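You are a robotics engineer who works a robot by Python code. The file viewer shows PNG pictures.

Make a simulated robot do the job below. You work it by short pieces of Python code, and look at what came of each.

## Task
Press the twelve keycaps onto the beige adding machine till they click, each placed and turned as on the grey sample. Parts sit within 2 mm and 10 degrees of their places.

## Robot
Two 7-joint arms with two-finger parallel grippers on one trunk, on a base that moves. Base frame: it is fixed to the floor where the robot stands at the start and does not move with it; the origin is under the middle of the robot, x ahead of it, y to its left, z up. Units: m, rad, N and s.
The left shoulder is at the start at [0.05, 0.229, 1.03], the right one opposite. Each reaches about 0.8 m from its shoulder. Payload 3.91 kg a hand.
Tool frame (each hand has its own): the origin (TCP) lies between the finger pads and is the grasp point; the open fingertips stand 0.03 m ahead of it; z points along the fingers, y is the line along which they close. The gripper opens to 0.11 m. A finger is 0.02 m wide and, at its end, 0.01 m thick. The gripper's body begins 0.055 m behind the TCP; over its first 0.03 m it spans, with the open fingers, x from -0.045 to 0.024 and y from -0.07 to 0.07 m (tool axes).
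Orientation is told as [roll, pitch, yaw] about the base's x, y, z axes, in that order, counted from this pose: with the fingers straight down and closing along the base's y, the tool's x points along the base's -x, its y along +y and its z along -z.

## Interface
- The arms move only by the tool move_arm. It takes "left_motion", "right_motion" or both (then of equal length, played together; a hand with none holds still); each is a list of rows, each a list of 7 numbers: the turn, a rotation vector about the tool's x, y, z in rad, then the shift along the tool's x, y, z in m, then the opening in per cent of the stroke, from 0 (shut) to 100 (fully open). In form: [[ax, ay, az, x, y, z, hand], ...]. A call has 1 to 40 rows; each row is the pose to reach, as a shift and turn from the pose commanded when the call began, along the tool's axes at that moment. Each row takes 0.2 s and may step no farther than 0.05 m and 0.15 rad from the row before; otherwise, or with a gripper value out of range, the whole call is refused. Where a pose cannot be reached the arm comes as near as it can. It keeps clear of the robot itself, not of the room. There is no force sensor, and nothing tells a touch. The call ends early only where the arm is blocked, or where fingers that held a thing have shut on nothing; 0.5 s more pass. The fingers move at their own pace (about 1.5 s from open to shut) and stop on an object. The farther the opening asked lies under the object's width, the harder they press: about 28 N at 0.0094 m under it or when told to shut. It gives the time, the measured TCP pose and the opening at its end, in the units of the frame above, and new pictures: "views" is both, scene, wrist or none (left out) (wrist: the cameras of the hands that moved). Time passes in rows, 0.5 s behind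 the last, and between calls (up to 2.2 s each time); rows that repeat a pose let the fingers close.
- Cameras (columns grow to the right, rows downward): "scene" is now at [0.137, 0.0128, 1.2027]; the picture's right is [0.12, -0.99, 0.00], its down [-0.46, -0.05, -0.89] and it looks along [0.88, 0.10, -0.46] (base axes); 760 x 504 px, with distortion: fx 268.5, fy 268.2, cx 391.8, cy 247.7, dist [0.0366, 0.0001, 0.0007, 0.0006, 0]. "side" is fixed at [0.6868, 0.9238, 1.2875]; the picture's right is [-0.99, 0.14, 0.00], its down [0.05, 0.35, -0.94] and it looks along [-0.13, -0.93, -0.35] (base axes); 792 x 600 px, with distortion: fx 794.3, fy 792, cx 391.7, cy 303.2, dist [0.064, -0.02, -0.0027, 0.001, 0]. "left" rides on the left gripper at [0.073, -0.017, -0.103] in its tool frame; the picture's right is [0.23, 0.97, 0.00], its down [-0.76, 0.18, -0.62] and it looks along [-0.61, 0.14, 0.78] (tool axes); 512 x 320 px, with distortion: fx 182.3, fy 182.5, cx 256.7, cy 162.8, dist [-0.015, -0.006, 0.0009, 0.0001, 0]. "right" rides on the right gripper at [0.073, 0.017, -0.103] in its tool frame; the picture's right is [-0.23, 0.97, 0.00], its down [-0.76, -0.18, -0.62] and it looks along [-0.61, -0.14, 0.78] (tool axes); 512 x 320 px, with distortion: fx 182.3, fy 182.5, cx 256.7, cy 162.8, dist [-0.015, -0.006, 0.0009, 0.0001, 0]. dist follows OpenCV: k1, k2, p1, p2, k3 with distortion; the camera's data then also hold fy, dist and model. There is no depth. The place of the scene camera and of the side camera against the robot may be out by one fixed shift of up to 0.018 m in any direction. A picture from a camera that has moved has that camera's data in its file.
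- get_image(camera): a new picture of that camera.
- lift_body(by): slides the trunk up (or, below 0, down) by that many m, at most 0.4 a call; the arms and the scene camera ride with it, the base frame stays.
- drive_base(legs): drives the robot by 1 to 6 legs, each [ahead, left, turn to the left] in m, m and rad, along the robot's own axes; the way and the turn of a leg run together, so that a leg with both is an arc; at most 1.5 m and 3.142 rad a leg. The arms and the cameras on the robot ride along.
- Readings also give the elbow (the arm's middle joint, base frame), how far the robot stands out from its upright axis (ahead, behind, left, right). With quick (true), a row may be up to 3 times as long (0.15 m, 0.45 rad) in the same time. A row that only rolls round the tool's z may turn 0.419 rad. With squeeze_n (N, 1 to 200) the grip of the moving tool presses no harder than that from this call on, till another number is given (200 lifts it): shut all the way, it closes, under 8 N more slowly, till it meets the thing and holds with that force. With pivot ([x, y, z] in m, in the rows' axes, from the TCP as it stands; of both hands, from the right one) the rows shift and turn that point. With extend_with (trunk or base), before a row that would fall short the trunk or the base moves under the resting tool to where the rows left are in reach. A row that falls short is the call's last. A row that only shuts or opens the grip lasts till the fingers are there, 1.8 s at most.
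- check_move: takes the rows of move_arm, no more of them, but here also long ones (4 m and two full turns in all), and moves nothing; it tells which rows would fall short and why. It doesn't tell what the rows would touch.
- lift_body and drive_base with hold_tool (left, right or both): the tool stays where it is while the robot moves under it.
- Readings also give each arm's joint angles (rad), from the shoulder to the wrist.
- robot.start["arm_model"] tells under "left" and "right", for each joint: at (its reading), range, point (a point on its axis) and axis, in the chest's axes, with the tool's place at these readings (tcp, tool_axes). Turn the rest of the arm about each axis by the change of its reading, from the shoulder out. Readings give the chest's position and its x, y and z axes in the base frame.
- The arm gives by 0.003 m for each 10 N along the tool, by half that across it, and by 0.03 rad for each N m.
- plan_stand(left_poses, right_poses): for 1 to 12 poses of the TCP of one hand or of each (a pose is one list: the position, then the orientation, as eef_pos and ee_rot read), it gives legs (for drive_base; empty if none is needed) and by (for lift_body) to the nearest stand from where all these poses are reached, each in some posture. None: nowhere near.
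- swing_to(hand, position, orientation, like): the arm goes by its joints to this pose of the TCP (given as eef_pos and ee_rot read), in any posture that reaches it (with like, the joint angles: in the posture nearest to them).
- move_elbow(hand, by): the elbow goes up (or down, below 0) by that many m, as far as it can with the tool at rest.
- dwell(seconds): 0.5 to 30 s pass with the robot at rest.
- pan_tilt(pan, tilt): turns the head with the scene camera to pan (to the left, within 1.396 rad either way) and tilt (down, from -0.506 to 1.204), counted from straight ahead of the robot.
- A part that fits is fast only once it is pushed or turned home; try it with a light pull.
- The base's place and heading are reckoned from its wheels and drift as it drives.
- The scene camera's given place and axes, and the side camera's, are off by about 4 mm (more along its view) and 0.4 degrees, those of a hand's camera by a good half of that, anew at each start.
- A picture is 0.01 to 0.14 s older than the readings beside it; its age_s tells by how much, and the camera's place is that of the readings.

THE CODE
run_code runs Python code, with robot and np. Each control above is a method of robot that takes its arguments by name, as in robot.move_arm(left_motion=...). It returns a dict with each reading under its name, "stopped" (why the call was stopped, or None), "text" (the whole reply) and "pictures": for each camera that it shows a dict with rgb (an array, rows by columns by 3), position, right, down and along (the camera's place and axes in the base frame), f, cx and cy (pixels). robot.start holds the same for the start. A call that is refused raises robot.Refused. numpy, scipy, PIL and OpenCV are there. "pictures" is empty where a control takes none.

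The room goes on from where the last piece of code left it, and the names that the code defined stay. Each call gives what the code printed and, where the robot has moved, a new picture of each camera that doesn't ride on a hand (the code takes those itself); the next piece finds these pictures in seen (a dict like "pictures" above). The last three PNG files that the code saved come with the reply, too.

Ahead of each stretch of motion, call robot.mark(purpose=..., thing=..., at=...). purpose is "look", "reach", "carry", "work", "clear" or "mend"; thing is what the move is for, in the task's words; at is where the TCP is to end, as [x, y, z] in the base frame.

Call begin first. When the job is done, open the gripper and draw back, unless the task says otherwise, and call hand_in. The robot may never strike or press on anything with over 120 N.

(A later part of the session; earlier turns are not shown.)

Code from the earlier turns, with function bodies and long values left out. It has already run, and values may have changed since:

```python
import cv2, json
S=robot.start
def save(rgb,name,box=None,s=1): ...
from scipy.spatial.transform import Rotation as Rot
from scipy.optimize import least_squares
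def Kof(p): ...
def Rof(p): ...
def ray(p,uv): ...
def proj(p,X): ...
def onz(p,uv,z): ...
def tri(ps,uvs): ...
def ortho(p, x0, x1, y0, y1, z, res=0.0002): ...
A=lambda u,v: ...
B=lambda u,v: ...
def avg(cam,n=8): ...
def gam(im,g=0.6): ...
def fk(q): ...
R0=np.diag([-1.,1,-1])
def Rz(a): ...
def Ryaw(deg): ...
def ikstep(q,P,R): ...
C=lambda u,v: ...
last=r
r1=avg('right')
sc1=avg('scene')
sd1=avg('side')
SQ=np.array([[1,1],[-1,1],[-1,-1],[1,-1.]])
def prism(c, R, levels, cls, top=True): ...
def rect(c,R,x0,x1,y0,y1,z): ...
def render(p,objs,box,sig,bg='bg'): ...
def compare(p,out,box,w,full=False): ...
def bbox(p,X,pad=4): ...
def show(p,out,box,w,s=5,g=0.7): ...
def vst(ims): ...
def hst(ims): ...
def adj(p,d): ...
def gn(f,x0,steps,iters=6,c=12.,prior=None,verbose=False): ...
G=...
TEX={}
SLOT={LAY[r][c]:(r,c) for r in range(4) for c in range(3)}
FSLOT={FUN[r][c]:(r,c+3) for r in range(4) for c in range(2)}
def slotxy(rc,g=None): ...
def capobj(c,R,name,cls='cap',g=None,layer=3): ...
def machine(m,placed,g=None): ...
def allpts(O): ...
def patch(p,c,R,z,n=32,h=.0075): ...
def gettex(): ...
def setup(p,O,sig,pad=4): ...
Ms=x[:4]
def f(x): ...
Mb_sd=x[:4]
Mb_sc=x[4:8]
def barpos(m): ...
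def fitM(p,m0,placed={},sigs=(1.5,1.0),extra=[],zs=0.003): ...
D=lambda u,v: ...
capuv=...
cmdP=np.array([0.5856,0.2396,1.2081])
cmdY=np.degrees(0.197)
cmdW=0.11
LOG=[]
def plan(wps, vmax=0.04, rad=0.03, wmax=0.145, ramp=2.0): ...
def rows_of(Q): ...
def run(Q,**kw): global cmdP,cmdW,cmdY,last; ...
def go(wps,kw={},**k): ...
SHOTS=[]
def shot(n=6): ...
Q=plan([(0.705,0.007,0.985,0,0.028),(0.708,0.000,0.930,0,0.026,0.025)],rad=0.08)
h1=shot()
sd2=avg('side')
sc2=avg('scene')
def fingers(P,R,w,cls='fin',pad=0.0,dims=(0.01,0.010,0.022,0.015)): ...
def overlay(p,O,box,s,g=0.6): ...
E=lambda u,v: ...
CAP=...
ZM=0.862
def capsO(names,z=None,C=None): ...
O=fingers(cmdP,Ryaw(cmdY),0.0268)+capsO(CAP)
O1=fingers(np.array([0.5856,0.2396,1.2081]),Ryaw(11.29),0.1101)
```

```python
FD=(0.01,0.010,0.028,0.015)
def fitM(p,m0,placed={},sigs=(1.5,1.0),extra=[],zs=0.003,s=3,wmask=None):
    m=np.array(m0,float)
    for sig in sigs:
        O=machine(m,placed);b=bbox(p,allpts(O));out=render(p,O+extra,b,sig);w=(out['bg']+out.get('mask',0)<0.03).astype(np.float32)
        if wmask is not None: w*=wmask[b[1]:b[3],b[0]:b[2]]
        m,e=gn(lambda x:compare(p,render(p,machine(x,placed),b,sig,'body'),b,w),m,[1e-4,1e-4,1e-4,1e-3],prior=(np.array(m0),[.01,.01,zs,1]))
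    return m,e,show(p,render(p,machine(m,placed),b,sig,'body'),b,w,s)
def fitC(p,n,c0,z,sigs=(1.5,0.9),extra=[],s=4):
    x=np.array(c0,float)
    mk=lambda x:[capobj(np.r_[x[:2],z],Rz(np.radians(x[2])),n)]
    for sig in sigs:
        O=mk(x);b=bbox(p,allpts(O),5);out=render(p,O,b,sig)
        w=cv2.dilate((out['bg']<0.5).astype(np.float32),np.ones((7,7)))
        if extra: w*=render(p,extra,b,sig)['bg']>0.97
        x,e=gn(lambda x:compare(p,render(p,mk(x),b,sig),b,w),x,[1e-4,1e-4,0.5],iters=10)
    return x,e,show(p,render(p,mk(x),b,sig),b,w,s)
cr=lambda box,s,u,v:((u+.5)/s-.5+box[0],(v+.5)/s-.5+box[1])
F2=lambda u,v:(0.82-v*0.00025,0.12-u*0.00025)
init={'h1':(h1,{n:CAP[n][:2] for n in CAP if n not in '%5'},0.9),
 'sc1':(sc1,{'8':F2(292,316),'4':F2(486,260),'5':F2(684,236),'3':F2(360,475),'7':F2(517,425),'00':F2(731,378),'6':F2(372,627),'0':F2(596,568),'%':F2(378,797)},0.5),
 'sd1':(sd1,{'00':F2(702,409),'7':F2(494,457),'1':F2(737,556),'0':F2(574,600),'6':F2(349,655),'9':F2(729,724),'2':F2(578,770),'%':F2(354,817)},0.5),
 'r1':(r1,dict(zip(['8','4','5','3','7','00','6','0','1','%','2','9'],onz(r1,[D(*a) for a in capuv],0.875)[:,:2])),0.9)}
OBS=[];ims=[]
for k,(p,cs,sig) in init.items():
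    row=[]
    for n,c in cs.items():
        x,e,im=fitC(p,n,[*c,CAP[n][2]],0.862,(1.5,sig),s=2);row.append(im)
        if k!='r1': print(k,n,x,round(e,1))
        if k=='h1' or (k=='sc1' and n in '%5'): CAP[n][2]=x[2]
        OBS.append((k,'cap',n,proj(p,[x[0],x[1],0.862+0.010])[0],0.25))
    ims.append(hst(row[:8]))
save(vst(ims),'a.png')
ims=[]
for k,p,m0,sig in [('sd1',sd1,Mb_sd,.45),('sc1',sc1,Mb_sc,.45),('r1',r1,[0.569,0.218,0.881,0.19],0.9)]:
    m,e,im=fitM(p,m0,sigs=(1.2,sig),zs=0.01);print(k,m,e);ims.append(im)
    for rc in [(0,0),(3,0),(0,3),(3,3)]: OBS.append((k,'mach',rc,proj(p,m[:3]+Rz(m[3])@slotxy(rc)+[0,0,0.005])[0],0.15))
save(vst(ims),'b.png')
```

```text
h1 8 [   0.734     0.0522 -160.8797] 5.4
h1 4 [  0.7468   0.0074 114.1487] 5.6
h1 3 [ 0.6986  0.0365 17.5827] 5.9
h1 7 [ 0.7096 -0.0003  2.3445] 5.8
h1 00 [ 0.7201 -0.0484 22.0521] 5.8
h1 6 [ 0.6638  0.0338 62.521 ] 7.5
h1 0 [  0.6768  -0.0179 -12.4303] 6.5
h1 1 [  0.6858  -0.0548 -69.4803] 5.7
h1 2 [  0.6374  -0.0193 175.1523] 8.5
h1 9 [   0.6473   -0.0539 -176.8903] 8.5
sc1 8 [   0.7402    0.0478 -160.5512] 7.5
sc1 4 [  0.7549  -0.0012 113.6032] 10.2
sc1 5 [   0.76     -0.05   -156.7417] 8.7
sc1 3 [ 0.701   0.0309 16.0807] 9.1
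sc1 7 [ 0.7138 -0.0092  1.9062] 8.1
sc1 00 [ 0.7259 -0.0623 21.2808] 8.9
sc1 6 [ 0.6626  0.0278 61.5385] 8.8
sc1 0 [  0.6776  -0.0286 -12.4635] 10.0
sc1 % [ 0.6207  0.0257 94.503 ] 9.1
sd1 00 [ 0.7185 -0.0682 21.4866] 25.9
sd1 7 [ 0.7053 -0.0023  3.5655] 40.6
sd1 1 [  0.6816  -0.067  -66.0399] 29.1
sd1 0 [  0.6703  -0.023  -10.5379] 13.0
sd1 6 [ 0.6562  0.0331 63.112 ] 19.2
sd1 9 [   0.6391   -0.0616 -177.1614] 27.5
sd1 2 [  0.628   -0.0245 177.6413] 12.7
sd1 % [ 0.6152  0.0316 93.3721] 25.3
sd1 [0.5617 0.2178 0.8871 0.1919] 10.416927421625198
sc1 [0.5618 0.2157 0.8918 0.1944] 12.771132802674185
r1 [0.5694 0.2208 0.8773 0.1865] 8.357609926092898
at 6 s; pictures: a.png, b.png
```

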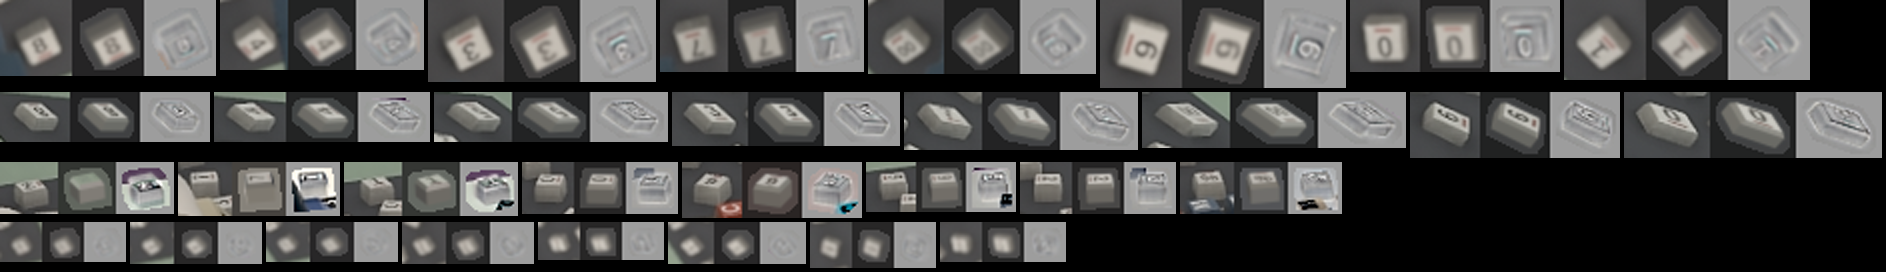

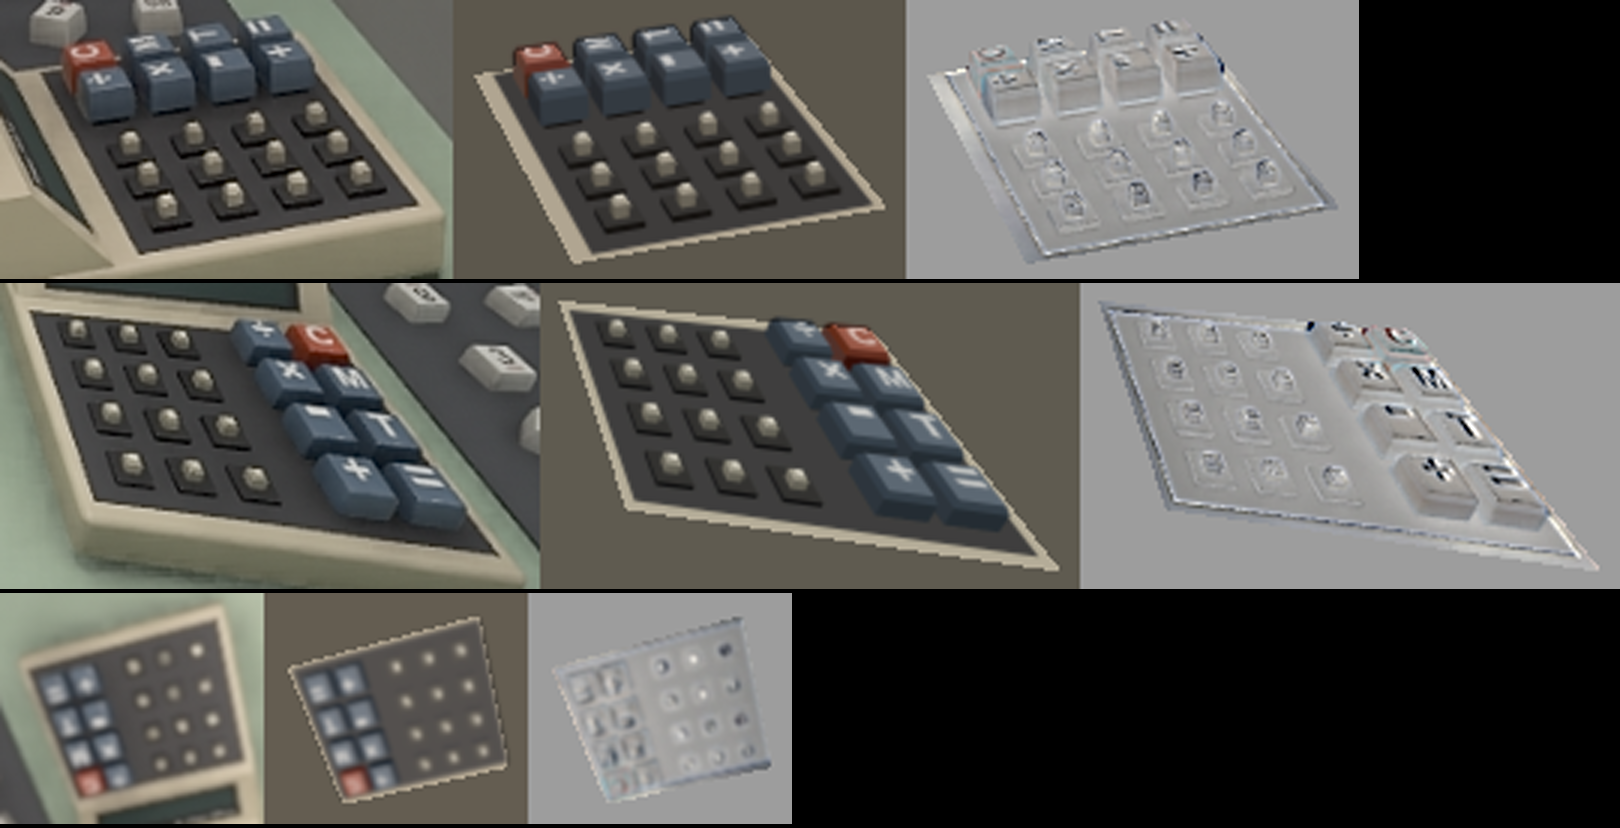

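```python
g1=cv2.cvtColor(sc1['rgbf'][250:440,340:660],cv2.COLOR_RGB2GRAY);g2=cv2.cvtColor(sc2['rgbf'][250:440,340:660],cv2.COLOR_RGB2GRAY);print('scene shift',cv2.phaseCorrelate(g1,g2),sc1['position'],sc2['position'])
Rrpy=lambda a:Rot.from_euler('xyz',a).as_matrix()@R0
r1.update(cmdP=np.array([0.5856,0.2396,1.2081]),cmdY=np.degrees(0.197),w=0.1101,eef=np.array([0.586,0.2392,1.2078]),rot=np.array([0,0,0.198]))
Ms_=[Rof(S['pictures']['right'])@Rrpy(S['right_ee_rot']),Rof(r1)@Rrpy(r1['rot']),Rof(h1)@Rrpy(h1['rot'])]
for M in Ms_: print(M.ravel())
RM=Rot.from_matrix(Ms_).mean().as_matrix();TM=np.array([0.073,0.017,-0.103])
def toolprior(p):
    Rc=Rof(p).T@RM;Re=Rrpy(p['rot']);R=Rot.from_matrix([Rc,Re]).mean().as_matrix()
    return (p['position']-R@TM+p['eef']+p['cmdP'])/3,R
def handcam(p,P,R,d):
    q=dict(p);q['position']=P+R@(TM+d[:3]);q['right'],q['down'],q['along']=RM@Rot.from_rotvec(d[3:6]).as_matrix().T@R.T;q['P']=P;q['R']=R;return q
OBS=[o for o in OBS if not(o[0]=='sd1' and o[1]=='cap' and o[2] in('00','7','1'))]
FO=[('r1','r1',(1,-1,0),cr((130,130),8,531,72)),('r1','r1',(-1,-1,0),cr((130,130),8,602,208)),('r1','r1',(1,1,0),cr((320,100),8,95,84)),('r1','r1',(-1,1,0),cr((320,100),8,80,244)),
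('h1','h1',(1,-1,0),cr((195,70),7,335,410)),('h1','h1',(1,1,0),cr((195,70),7,575,358)),
('sc1','r1',(1,1,0),cr((490,0),3,108,387)),('sc1','r1',(-1,-1,0),cr((490,0),3,534,373)),('sc1','r1',(1,-1,0),cr((490,0),3,597,378)),
('sd1','r1',(1,-1,0),cr((350,10),6,246,687)),('sd1','r1',(-1,-1,0),cr((350,10),6,124,693)),('sd1','r1',(-1,1,0),cr((350,10),6,387,804)),
('sd1','h1',(-1,1,0.008),cr((240,270),9,241,628)),('sd1','h1',(1,1,0.008),cr((240,270),9,392,620)),
('sc1','h1',(1,1,0),cr((650,290),8,372,413)),('sc1','h1',(-1,-1,0),cr((650,290),8,510,375)),('sc1','h1',(1,-1,0),cr((650,290),8,595,463))]
HS={'r1':r1,'h1':h1};FIX={'sd1':sd1,'sc1':sc1}
PT=[('h1','mnr',D(304,117)),('h1','mfl',D(1034,425)),('r1','mnr',D(337,245)),('r1','mfl',D(625,402)),('r1','mfr',D(464,436)),('r1','mnl',D(532,190)),('sd1','mnr',B(618,70)),('sd1','mfr',B(75,141)),
('sc1','mfr',proj(sc1,[*F2(763,146),.875])[0]),('sc1','mnl',proj(sc1,[*F2(228,1011),.875])[0])]
def BA(verbose=True):
    spec={'sd1':(np.zeros(6),[.012]*3+[.008]*3),'sc1':(np.zeros(6),[.012]*3+[.008]*3),'mount':(np.zeros(6),[.003]*3+[.005]*3),'zm':([0.855],[.05]),'M':([0.567,0.217,0.88,0.19],[.05]*4),'sc':([1.0],[.03]),'fin':([0.03,0.01,0.],[.0005,.0004,.0004])}
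    for n in CAP: spec['c'+n]=(CAP[n][:2],[.05]*2)
    for n,v in dict(mnr=[.61,-.11],mfl=[.76,.08],mfr=[.79,-.08],mnl=[.58,.06]).items(): spec[n]=(v,[.1]*2)
    for k in HS: spec[k]=(np.zeros(6),[.0004]*3+[.0012]*3)
    idx={};i=0
    for k,v in spec.items(): idx[k]=slice(i,i+len(v[0]));i+=len(v[0])
    x0=np.concatenate([np.array(v[0],float) for v in spec.values()]);sg=np.concatenate([v[1] for v in spec.values()]);TP={k:toolprior(p) for k,p in HS.items()}
    def cams(x):
        Cc={k:adj(p,x[idx[k]]) for k,p in FIX.items()}
        for k,p in HS.items():
            d=x[idx[k]];Cc[k]=handcam(p,TP[k][0]+d[:3],Rot.from_rotvec(d[3:]).as_matrix()@TP[k][1],x[idx['mount']])
        return Cc
    def res(z,lab=False):
        x=x0+z*sg;Cc=cams(x);r=[];L=[];zm=x[idx['zm']][0];M=x[idx['M']];f=x[idx['fin']]
        for k,t,n,uv,s in OBS:
            X=np.r_[x[idx['c'+n]],zm+0.010] if t=='cap' else M[:3]+Rz(M[3])@slotxy(n)*x[idx['sc']]+[0,0,.005]
            r.append((proj(Cc[k],X)[0]-uv)/s);L.append((k,n,s))
        for k,h,(a,b,t),uv in FO:
            X=Cc[h]['P']+Cc[h]['R']@[a*f[1],b*(HS[h]['w']/2+t+f[2]),f[0]];r.append((proj(Cc[k],X)[0]-uv)/.5);L.append((k,(h,a,b),.5))
        for k,n,uv in PT: r.append((proj(Cc[k],np.r_[x[idx[n]],zm])[0]-uv)/.5);L.append((k,n,.5))
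        if lab: return r,L
        return np.concatenate(r+[z])
    o=least_squares(res,np.zeros(len(x0)),loss='soft_l1',f_scale=2.5);x=x0+o.x*sg;sd_=np.sqrt(np.diag(np.linalg.inv(o.jac.T@o.jac)))*sg
    if verbose:
        print('cost',o.cost,len(o.fun))
        for k in spec: print(k,(x[idx[k]]*1000).round(1),'+-',(sd_[idx[k]]*1000).round(1))
        for a,l in zip(*res(o.x,True)):
            if np.abs(a).max()>2: print('  res',l,(a*l[2]).round(2))
    return {k:x[idx[k]] for k in spec},cams(x)
SOL,CAMS=BA()
```

```text
scene shift ((0.3072430364929062, -0.1956587950871409), 0.9538983973364036) [0.3024 0.3187 1.2027] [0.3027 0.3193 1.2021]
[-0.227   0.9739  0.0001 -0.762  -0.1776 -0.6227 -0.6065 -0.1415  0.7824]
[-0.2296  0.9733 -0.0012 -0.7611 -0.1803 -0.6231 -0.6067 -0.1422  0.7821]
[-0.226   0.9741 -0.0016 -0.7622 -0.1779 -0.6224 -0.6066 -0.1394  0.7827]
cost 49.651862748136345 221
sd1 [ 6.5  5.8 -3.7  2.5 -3.4 -1.3] +- [1.8 2.  1.4 1.5 1.8 2.1]
sc1 [ 4.2  3.1 -5.6  2.  11.5 -3.7] +- [1.1 0.8 0.9 1.3 2.1 2.2]
mount [ 3.5 -3.6 -2.6  0.5 -0.4 -1. ] +- [0.4 0.4 0.7 1.7 2.1 2.1]
zm [851.] +- [0.8]
M [567.3 216.2 876.5 189.6] +- [0.5 0.5 0.8 2.4]
sc [1012.4] +- [2.6]
fin [30.1  9.7  0.9] +- [0.5 0.1 0.2]
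c8 [739.6  50. ] +- [0.6 0.5]
c4 [753.7   1.1] +- [0.6 0.5]
c3 [700.9  32.8] +- [0.5 0.5]
c7 [713.1  -7.2] +- [0.5 0.5]
c00 [724.5 -59.9] +- [0.6 0.6]
c6 [662.8  29.7] +- [0.5 0.5]
c0 [677.  -26.6] +- [0.5 0.5]
c1 [687. -67.] +- [0.6 0.6]
c2 [634.1 -28.2] +- [0.5 0.5]
c9 [645. -66.] +- [0.5 0.6]
c% [621.   27.4] +- [0.5 0.5]
c5 [758.4 -47.3] +- [0.8 0.7]
mnr [ 612.9 -118. ] +- [0.7 0.9]
mfl [765.8  89.9] +- [0.9 0.8]
mfr [799.  -82.4] +- [0.9 0.9]
mnl [578.9  54.1] +- [0.8 0.8]
r1 [ 0.1  0.2 -0.2  0.   0.1  0.3] +- [0.4 0.4 0.4 1.1 1.1 1.1]
h1 [-0.1 -0.2  0.2  0.4 -0.1  0.2] +- [0.4 0.4 0.4 1.2 1.2 1.1]
  res ('sc1', (0, 0), 0.15) [0.36 0.06]
  res ('sc1', (3, 3), 0.15) [-0.35 -0.02]
  res ('r1', ('r1', 1, 1), 0.5) [-1.83 -0.39]
  res ('r1', ('r1', -1, 1), 0.5) [-0.27  1.25]
  res ('sc1', ('h1', 1, 1), 0.5) [-2.07  0.54]
at 6 s; pictures: none, as the robot has not moved
```

```python
for n in CAP: CAP[n][:2]=list(SOL['c'+n])
ZM=SOL['zm'][0]
robot.mark(purpose='reach',thing='keycap 7',at=[0.7131,-0.0072,0.888])
go([(0.7128,-0.0074,0.903,2.1,0.026,0.015),(0.7128,-0.0074,0.8882,2.1,0.026,0.008)],rad=0.01)
h2=shot();sd3=avg('side');sc3=avg('scene')
def hc(p):
    P,R=toolprior(p);return handcam(p,P,R,SOL['mount'])
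q=hc(h2);O=fingers(q['P'],q['R'],h2['w'],dims=FD)+capsO(CAP)
save(overlay(q,O,(185,60,340,200),6),'a.png');save(vst([overlay(adj(sd3,SOL['sd1']),O,(240,320,340,385),9),overlay(dict(CAMS['sc1'],rgb=sc3['rgb']),O,(640,310,750,390),8)]),'b.png')
```

```text
t=7.4 n=6 cmd=[ 0.7128 -0.0074  0.8882] yaw=2.1 err_mm=[-0.2  1.9  1.2] rot=[0.002 0.002 0.   ] w=0.0268 q=[2.08, 1.08, -2.112, 1.587, -1.337, 1.487, -2.55] elb=[0.4576, -0.1658, 1.0997]
cam in cmd tool frame [  72.9   18.4 -102.3] [-0.6044 -0.1394  0.7844]
at 7 s; pictures: scene, side, a.png, b.png
```

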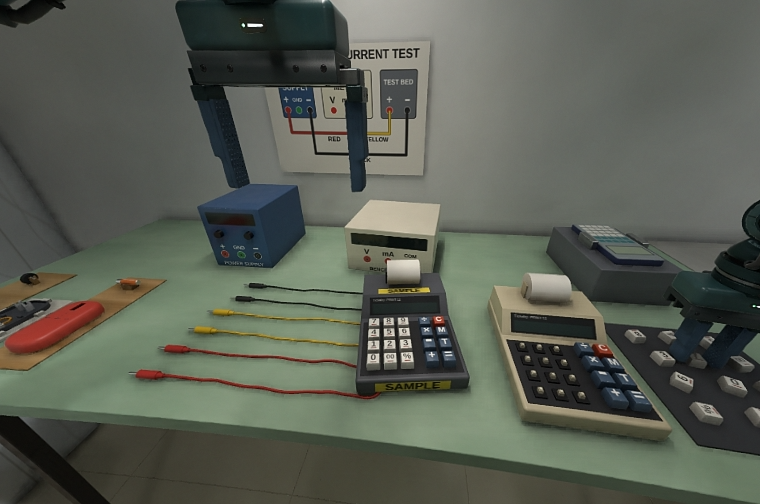

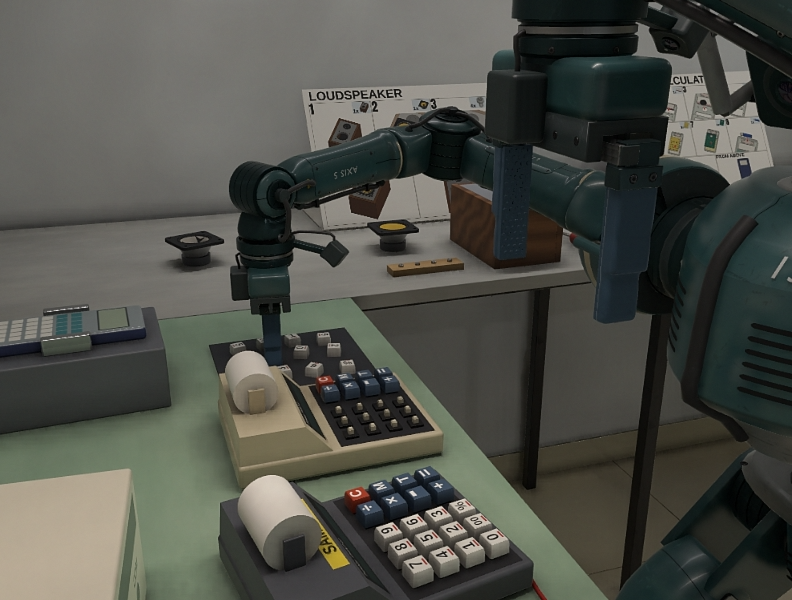

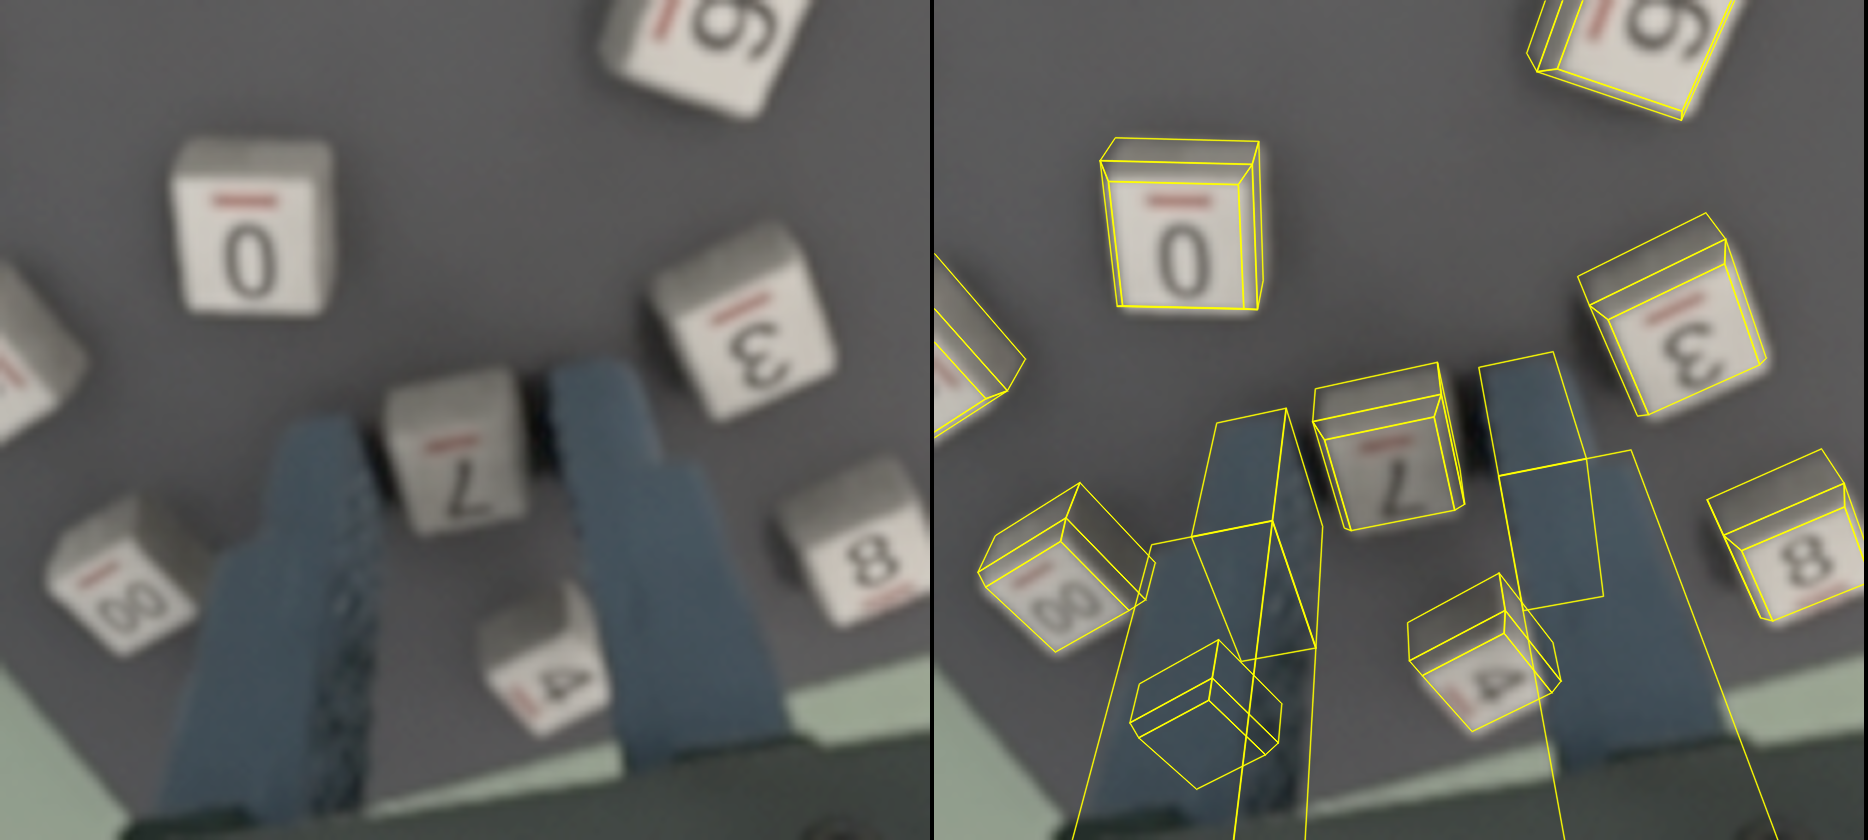

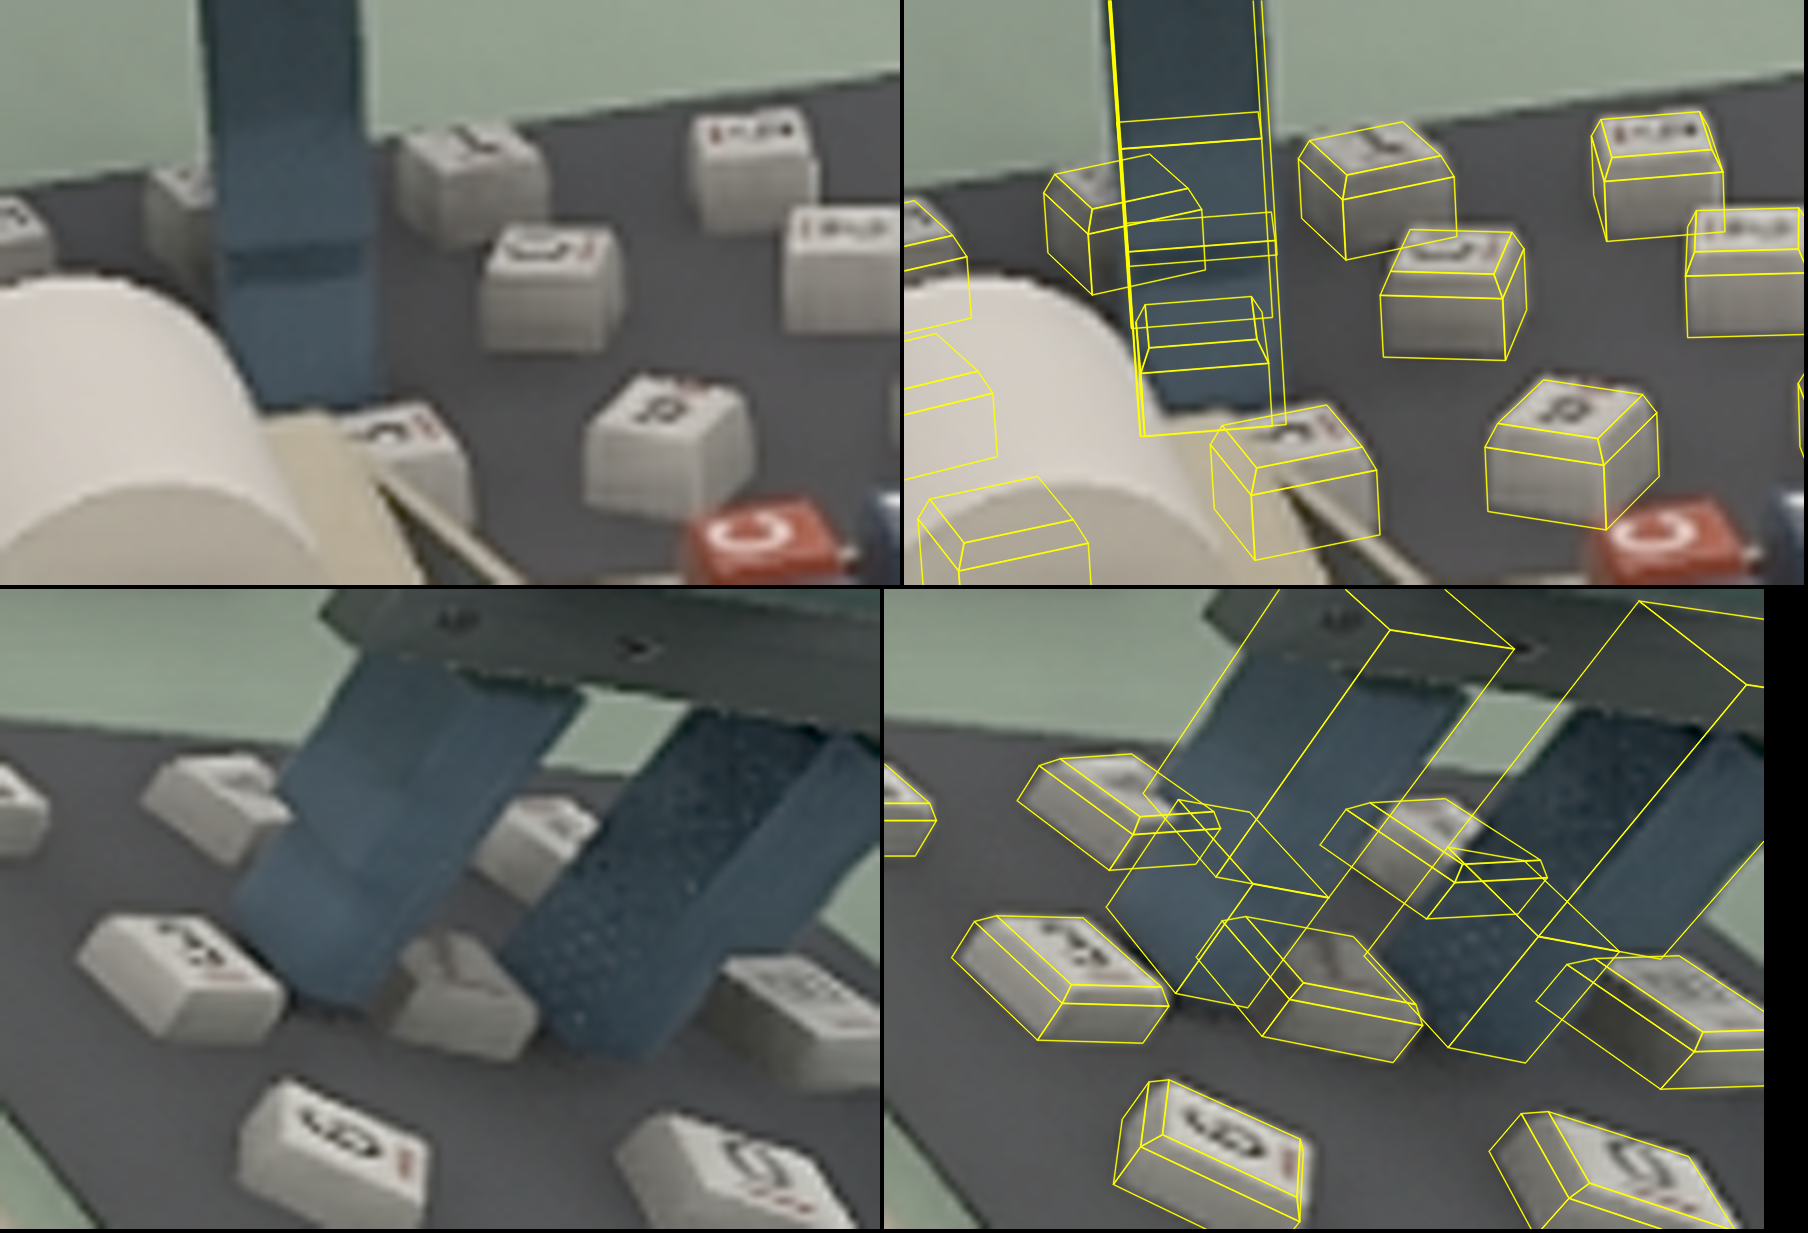

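```python
q2=hc(h2);ZT=ZM+0.013
items=[(q2,n,0.9) for n in ['0','3','8','00','1','6']]+[(CAMS['h1'],n,0.9) for n in ['2','9','6']]+[(CAMS['sc1'],n,0.5) for n in ['3','6','0','7','%']]+[(CAMS['sd1'],n,0.45) for n in ['0','2']]
keys=['hw','tw','H','hs']
def mk(n,x,g): return [capobj(np.r_[x[:2],ZT-g['H']],Rz(np.radians(CAP[n][2])),n,g=g)]
su=[]
for p,n,sig in items:
    O=mk(n,CAP[n],G);b=bbox(p,allpts(O),5);su.append((b,cv2.dilate((render(p,O,b,sig)['bg']<0.5).astype(np.float32),np.ones((7,7) if sig>.6 else (3,3)))))
def f(x):
    g=dict(G,**dict(zip(keys,x[:4])))
    return np.concatenate([compare(p,render(p,mk(n,x[5+2*i:7+2*i],g),su[i][0],x[4] if sig>.6 else sig),*su[i]) for i,(p,n,sig) in enumerate(items)])
x0=np.r_[[G[k] for k in keys],0.9,np.concatenate([CAP[n][:2] for p,n,s in items])]
x,e=gn(f,x0,[1e-4]*4+[0.03]+[1e-4]*(len(x0)-5));print(x[:4]*1000,x[4],e);print(((x-x0)[5:]*1000).round(2).reshape(-1,2).T)
g=dict(G,**dict(zip(keys,x[:4])))
ims=[show(p,render(p,mk(n,x[5+2*i:7+2*i],g),su[i][0],x[4] if sig>.6 else sig),*su[i],5) for i,(p,n,sig) in enumerate(items)]
save(vst([hst(ims[i:i+3]) for i in range(0,15,3)]),'a.png')
```

```text
[ 8.8914  7.8496 12.0763  8.7177] 0.8549491459762497 6.925886970666809
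[[ 0.21  0.64  0.48  0.29  0.43  0.38 -0.23 -0.1   0.17 -0.33 -0.23 -0.3
  -0.35 -0.1  -0.31 -0.29]
 [ 0.61  0.55  0.57 -0.05 -0.    0.65  0.03 -0.27  0.18  0.28 -0.1   0.23
   0.39 -0.02 -0.31 -0.17]]
at 7 s; pictures: none, as the robot has not moved
```

```python
G.update(hw=0.0089,tw=0.00785,H=0.012,hs=0.0087,pitch=0.0233);SIGH=0.86
ZM=ZT-0.012
sdc=CAMS['sd1'];scc=CAMS['sc1']
# sample pose from the red bars, in the calibrated side camera
R=Rz(Ms[3]);Gold=dict(G,pitch=0.023);uvb=[]
for n,rc in SLOT.items():
    c=Ms[:3]+R@slotxy(rc,Gold);a=patch(sd1,c,R,0.0155,48,0.010);t=np.clip(a[...,0]-a[...,1]-25,0,None);s=0.010-(np.arange(48)+.5)*.02/48
    uvb.append(proj(sd1,c+R@[(t.sum(1)*s).sum()/t.sum(),(t.sum(0)*s).sum()/t.sum(),0.0155])[0])
zt=SOL['M'][2]+0.0150;XY=onz(sdc,uvb,zt)
o=least_squares(lambda x:np.concatenate([(np.r_[x[:2],0]+Rz(x[2])@(np.array([(3-r)*x[3]-0.00585,-c*x[4],0])))[:2]-XY[i,:2] for i,(r,c) in enumerate(SLOT.values())])*1000,[.54,.42,.35,.023,.023]);print(o.x*1000,o.fun.std())
Msc=np.r_[o.x[:2],SOL['M'][2],o.x[2]]
R=Rz(Msc[3]);ims=[]
for n,rc in FSLOT.items():
    a=patch(sdc,Msc[:3]+R@slotxy(rc),R,0.015,48,0.012);ims.append(a);t=np.clip(a[8:-8,8:-6,1]-110,0,None);s=(0.012-(np.arange(48)+.5)*.024/48)
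    print(n,(t.sum(0)*s[8:-6]).sum()/t.sum()*1000,(t.sum(1)*s[8:-8]).sum()/t.sum()*1000)
M0=SOL['M'].copy();R=Rz(M0[3])
rows=[hst(ims)]+[hst([patch(p,M0[:3]+R@slotxy(rc),R,0.015,48,0.012) for rc in FSLOT.values()]) for p in (sdc,scc,CAMS['h1'])]
R=Rz(Msc[3]);rows.append(hst([patch(scc,Msc[:3]+R@slotxy(rc),R,0.015,48,0.012) for rc in FSLOT.values()]));rows.append(hst([patch(scc,Msc[:3]+R@slotxy(rc),R,0.015,48,0.012) for rc in list(SLOT.values())[:8]]))
save(gam(np.clip(vst(rows),0,255),.7),'a.png',None,4)
```

```text
[541.2851 425.7867 346.3376  23.0474  23.0675] 0.11693590273962828
div -1.562938915632257 1.181245599191896
C -0.8650904792649275 0.5494894758555319
x -1.5802364153198016 1.5931316717853443
M -1.3498920096464608 0.8407712210143813
- -1.354437819223229 4.094161028873392
T -1.390014874321377 2.2937173852712336
+ -1.4314039970663475 2.046615930388205
= -1.1669892580232366 2.7022590756683518
at 7 s; pictures: a.png
```

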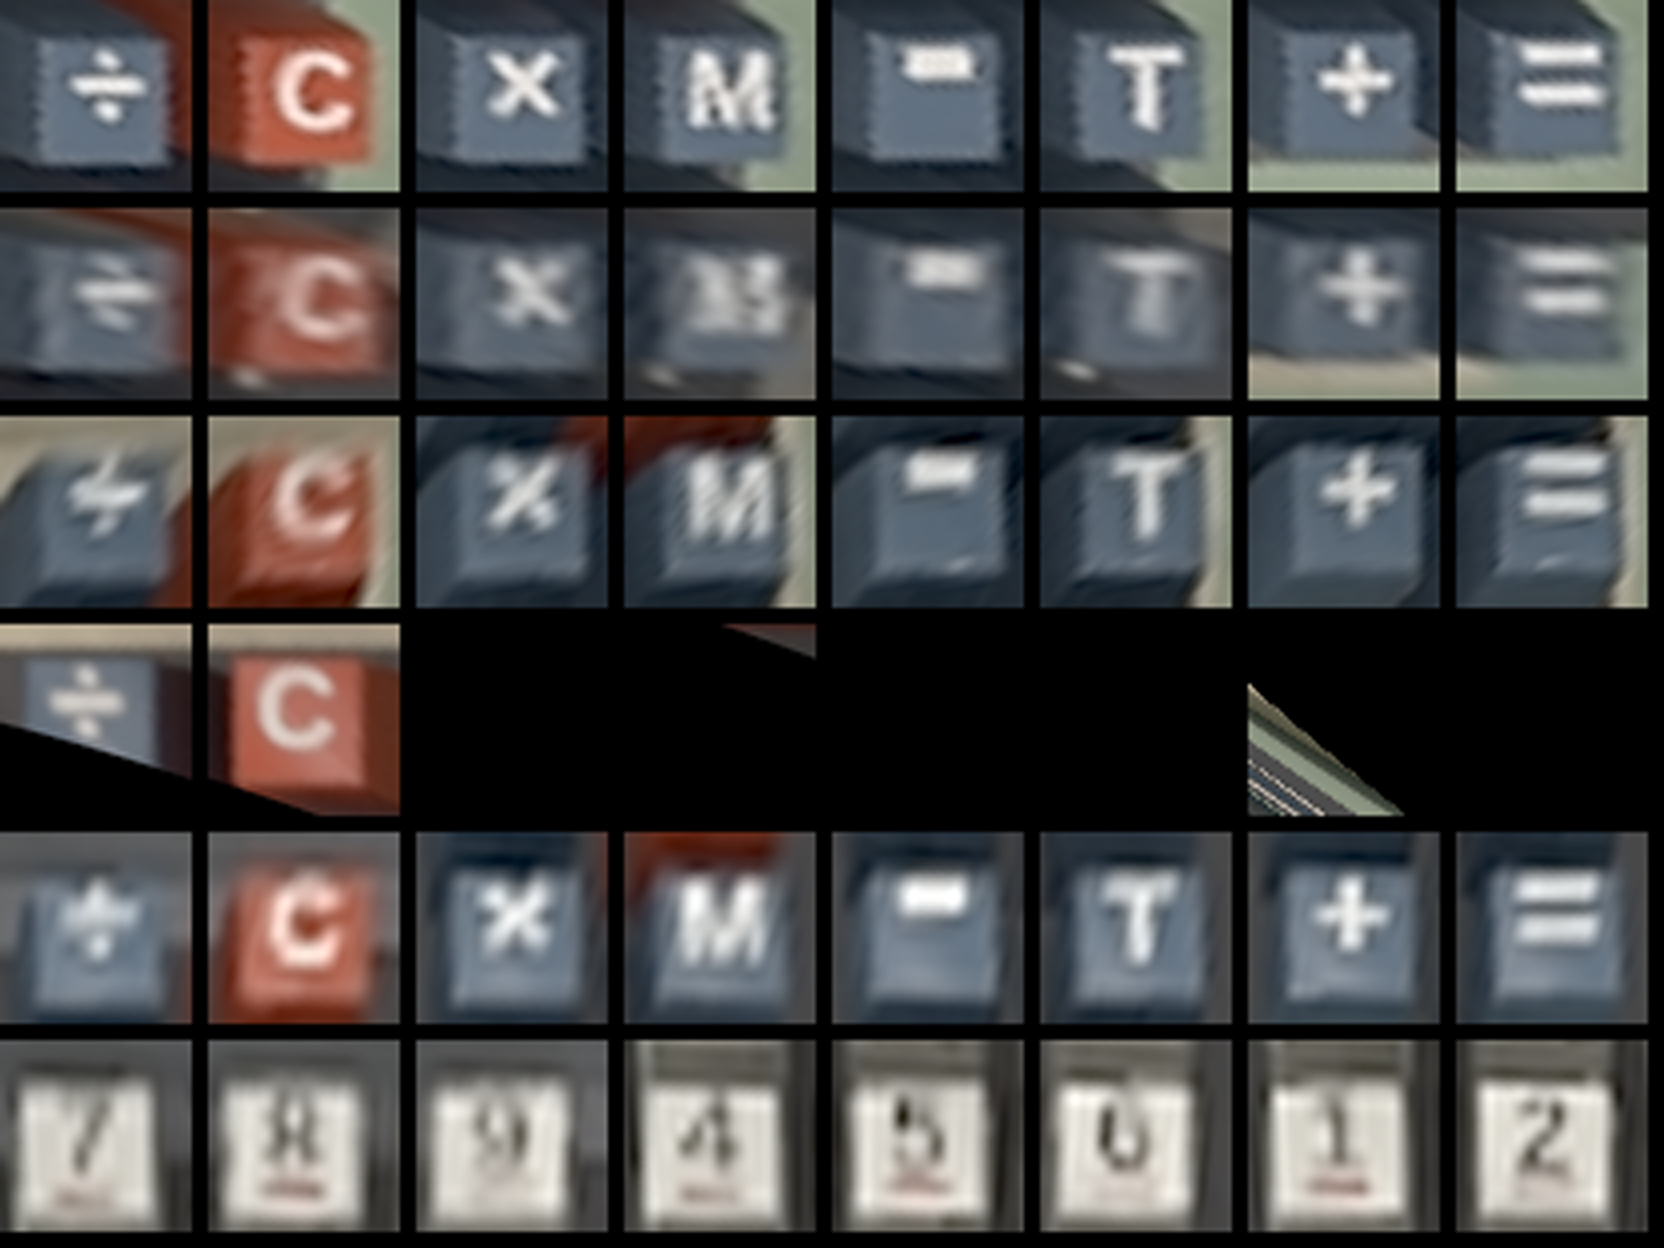

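```python
G.update(pitch=0.023,gap=0.034,seat=0.003,bh=0.0025)
def gettex():
    bars=[];g=dict(G,pitch=0.02306,gap=0.0342);R=Rz(Msc[3])
    for n,rc in {**SLOT,**FSLOT}.items():
        a=patch(sdc,Msc[:3]+R@slotxy(rc,g),R,0.015);m=np.zeros((32,32),np.float32)
        if n in SLOT:
            bgc=np.percentile(a[3:-3,3:-3].reshape(-1,3),75,axis=0);t=np.clip((1-a[...,1]/bgc[1]-.12)/.6,0,1)
            m[1:25,2:-2]=1;TEX[n]=(t*m).astype(np.float32);m=m*0;m[25:31,5:-5]=1;bars.append(t*m)
        else:
            bgc=np.percentile(a[3:-3,3:-3].reshape(-1,3),40,axis=0);t=np.clip((a[...,1]-bgc[1]-15)/(185-bgc[1]),0,1);m[1:-2,2:-2]=1;TEX[n]=(t*m).astype(np.float32)
    b=np.mean(bars,0);TEX['bar']=((b+b[:,::-1])/2).astype(np.float32)
gettex()
views=[sdc,scc];su=[setup(p,machine(M0,{}),0.45) for p in views]
keys=['gap','bw','bh','sw','sh','st','stw','seat','mx0','mx1','my1','my0']
def f(x):
    g=dict(G,**dict(zip(keys,x[8:])));return np.concatenate([compare(p,render(p,machine(x[4*i:4*i+4],{},g),su[i][0],0.45,'body'),*su[i]) for i,p in enumerate(views)])
x0=np.r_[M0,M0,[G[k] for k in keys]]
x,e=gn(f,x0,([1e-4]*3+[1e-3])*2+[1e-4]*len(keys),iters=10,prior=(x0,([.005]*3+[1])*2+[.002]*len(keys)));G.update(zip(keys,map(float,x[8:])));print(x[:8],e,{k:round(v*1000,2) for k,v in G.items()})
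save(vst([show(p,render(p,machine(x[4*i:4*i+4],{}),su[i][0],0.45,'body'),*su[i],3) for i,p in enumerate(views)]),'a.png')
OBS=[];HS['h2']=h2;CAMS['h2']=q2
for k,names,sig in [('h2',['0','3','8','7','1','6'],SIGH),('h1',[n for n in CAP if n not in('%','5')],SIGH),('r1',list(CAP),SIGH),('sc1',['8','4','5','3','7','00','6','0','%'],.5),('sd1',['0','6','9','2','%'],.45)]:
    p=CAMS[k]
    for n in names:
        x,e,im=fitC(p,n,CAP[n],ZM,(sig,));OBS.append((k,'cap',n,proj(p,[x[0],x[1],ZM+0.010])[0],0.2))
        if k=='h2': print(n,x[2],CAP[n][2]);CAP[n][2]=x[2]
for k,sig in [('sd1',.45),('sc1',.45),('r1',SIGH)]:
    p=CAMS[k];m,e,im=fitM(p,M0,sigs=(sig,),zs=0.01);print(k,m,e)
    for rc in [(0,0),(3,0),(0,3),(3,3)]: OBS.append((k,'mach',rc,proj(p,m[:3]+Rz(m[3])@slotxy(rc)+[0,0,0.005])[0],0.15))
SOL,CAMS=BA();print('h2 tool',CAMS['h2']['P'],CAMS['h2']['P']+CAMS['h2']['R']@[0,0,.03])
```

```text
[0.5677 0.2157 0.8764 0.189  0.567  0.2162 0.8771 0.1923] 9.51464541650133 {'pitch': 23.0, 'gap': 33.79, 'hw': 8.9, 'tw': 7.85, 'H': 12.0, 'hs': 8.7, 'bw': 6.92, 'bh': 2.61, 'sw': 2.61, 'sh': 4.86, 'st': 6.59, 'stw': 1.62, 'seat': 3.35, 'mx0': 15.06, 'mx1': 15.09, 'my0': 19.67, 'my1': 17.99}
0 -12.341456876381587 -12.430307454278122
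3 17.45250905247032 17.582672298203658
8 -160.58095403575604 -160.87967803490213
7 1.1346662299314927 2.344460059561778
1 -69.77759576765715 -69.4803042717572
6 62.524920712302944 62.520990725933565
sd1 [0.5677 0.2157 0.8764 0.189 ] 9.204809684928609
sc1 [0.5671 0.2162 0.877  0.1923] 10.145985679509923
r1 [0.5683 0.2158 0.874  0.1873] 7.882330566445555
cost 43.46527311672544 239
sd1 [ 5.   4.  -2.8  4.  -5.2  0.1] +- [1.7 1.8 1.3 1.3 1.7 2. ]
sc1 [ 5.3  3.3 -5.7  2.7 11.1 -5. ] +- [1.  0.8 0.9 1.2 1.8 2.1]
mount [ 3.4 -3.6 -1.8  1.  -1.7 -0.5] +- [0.4 0.3 0.7 1.5 2.  2. ]
zm [851.9] +- [0.7]
M [568.2 216.2 877.  189.8] +- [0.5 0.5 0.7 2.4]
sc [997.4] +- [2.3]
fin [30.   9.6  0.8] +- [0.5 0.1 0.2]
c8 [740.   49.9] +- [0.4 0.4]
c4 [754.2   1.2] +- [0.5 0.4]
c3 [701.5  32.9] +- [0.4 0.3]
c7 [713.5  -7. ] +- [0.4 0.4]
c00 [724.8 -59.9] +- [0.5 0.4]
c6 [663.2  29.9] +- [0.4 0.3]
c0 [677.3 -26.4] +- [0.4 0.4]
c1 [687.3 -67.1] +- [0.4 0.4]
c2 [634.4 -27.8] +- [0.4 0.4]
c9 [645.4 -65.9] +- [0.4 0.5]
c% [621.6  27.6] +- [0.4 0.4]
c5 [758.9 -47.3] +- [0.6 0.5]
mnr [ 613.5 -116.7] +- [0.6 0.8]
mfl [765.3  89.5] +- [0.8 0.7]
mfr [799.  -81.7] +- [0.8 0.8]
mnl [579.   54.9] +- [0.7 0.7]
r1 [ 0.   0.2 -0.2 -0.1  0.2  0.2] +- [0.4 0.4 0.4 1.1 1.1 1. ]
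h1 [ 0.   0.   0.2  0.6 -0.2  0.2] +- [0.3 0.3 0.3 1.2 1.2 1. ]
h2 [-0.1 -0.3  0.   0.1 -0.1  0.1] +- [0.3 0.3 0.3 1.2 1.2 1.1]
  res ('r1', ('r1', 1, 1), 0.5) [-1.6  -0.36]
  res ('r1', ('r1', -1, 1), 0.5) [-0.05  1.26]
  res ('sc1', ('h1', 1, 1), 0.5) [-1.88  0.77]
h2 tool [ 0.7126 -0.0065  0.8883] [ 0.7125 -0.0065  0.8583]
at 7 s; pictures: a.png
```

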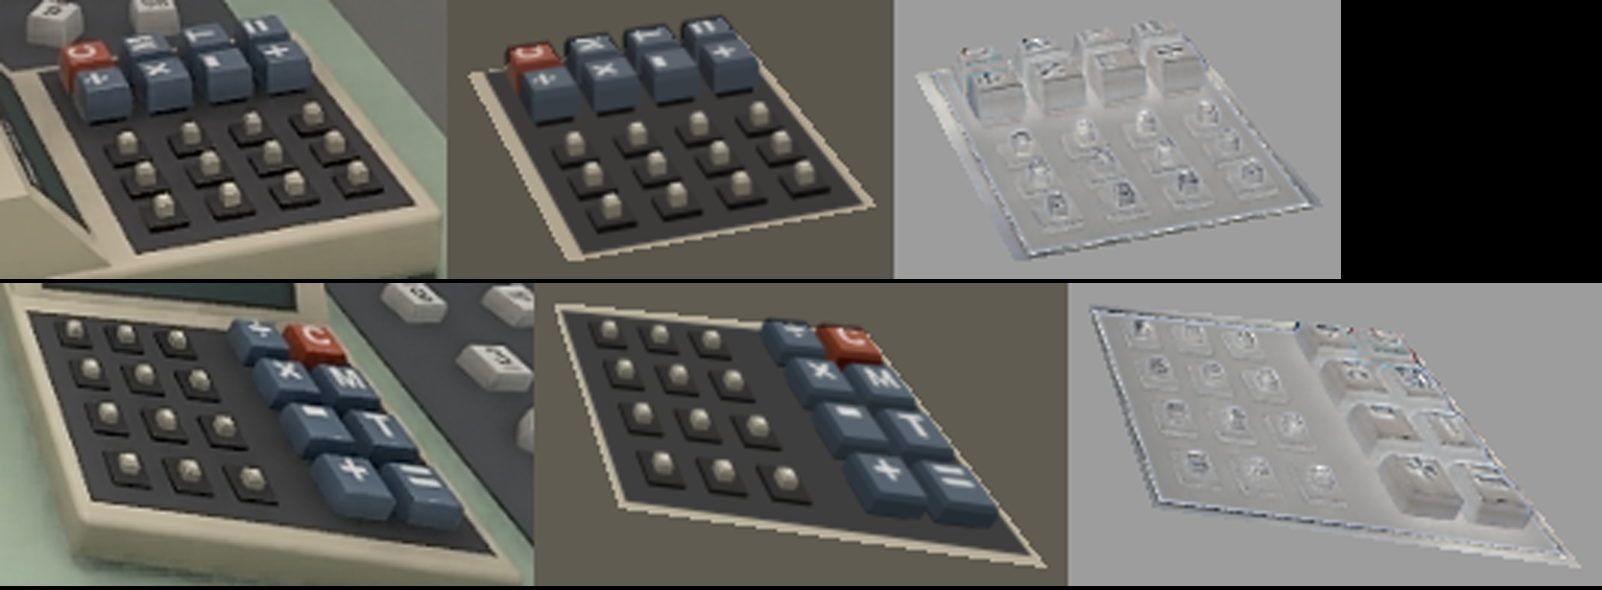

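```python
for n in CAP: CAP[n][:2]=list(SOL['c'+n])
ZM=SOL['zm'][0];M0=SOL['M'].copy()
def slot(n,m=None):
    m=M0 if m is None else m;return m[:3]+Rz(m[3])@slotxy(SLOT[n])
robot.mark(purpose='reach',thing='keycap 7',at=[0.7136,-0.0076,0.8878])
a=[0.7136,-0.0076,0.8878,np.radians(2.0)]
run(np.array([a+[0.026],a+[0.0],a+[0.0]]))
h3=shot();q=hc(h3);O=fingers(q['P'],q['R'],h3['w'],dims=FD)+capsO(CAP)
save(overlay(q,O,(185,60,340,200),6),'a.png');print(slot('7'))
```

```text
t=8.3 n=3 cmd=[ 0.7136 -0.0076  0.8878] yaw=2.0 err_mm=[-0.7  1.3 -0.8] rot=[0.001 0.003 0.002] w=0.0174 q=[2.077, 1.079, -2.112, 1.581, -1.337, 1.484, -2.555] elb=[0.4576, -0.1646, 1.1004]
cam in cmd tool frame [  72.1   17.7 -102.6] [-0.6062 -0.1374  0.7833]
[0.636  0.2292 0.877 ]
at 8 s; pictures: scene, side, a.png
```

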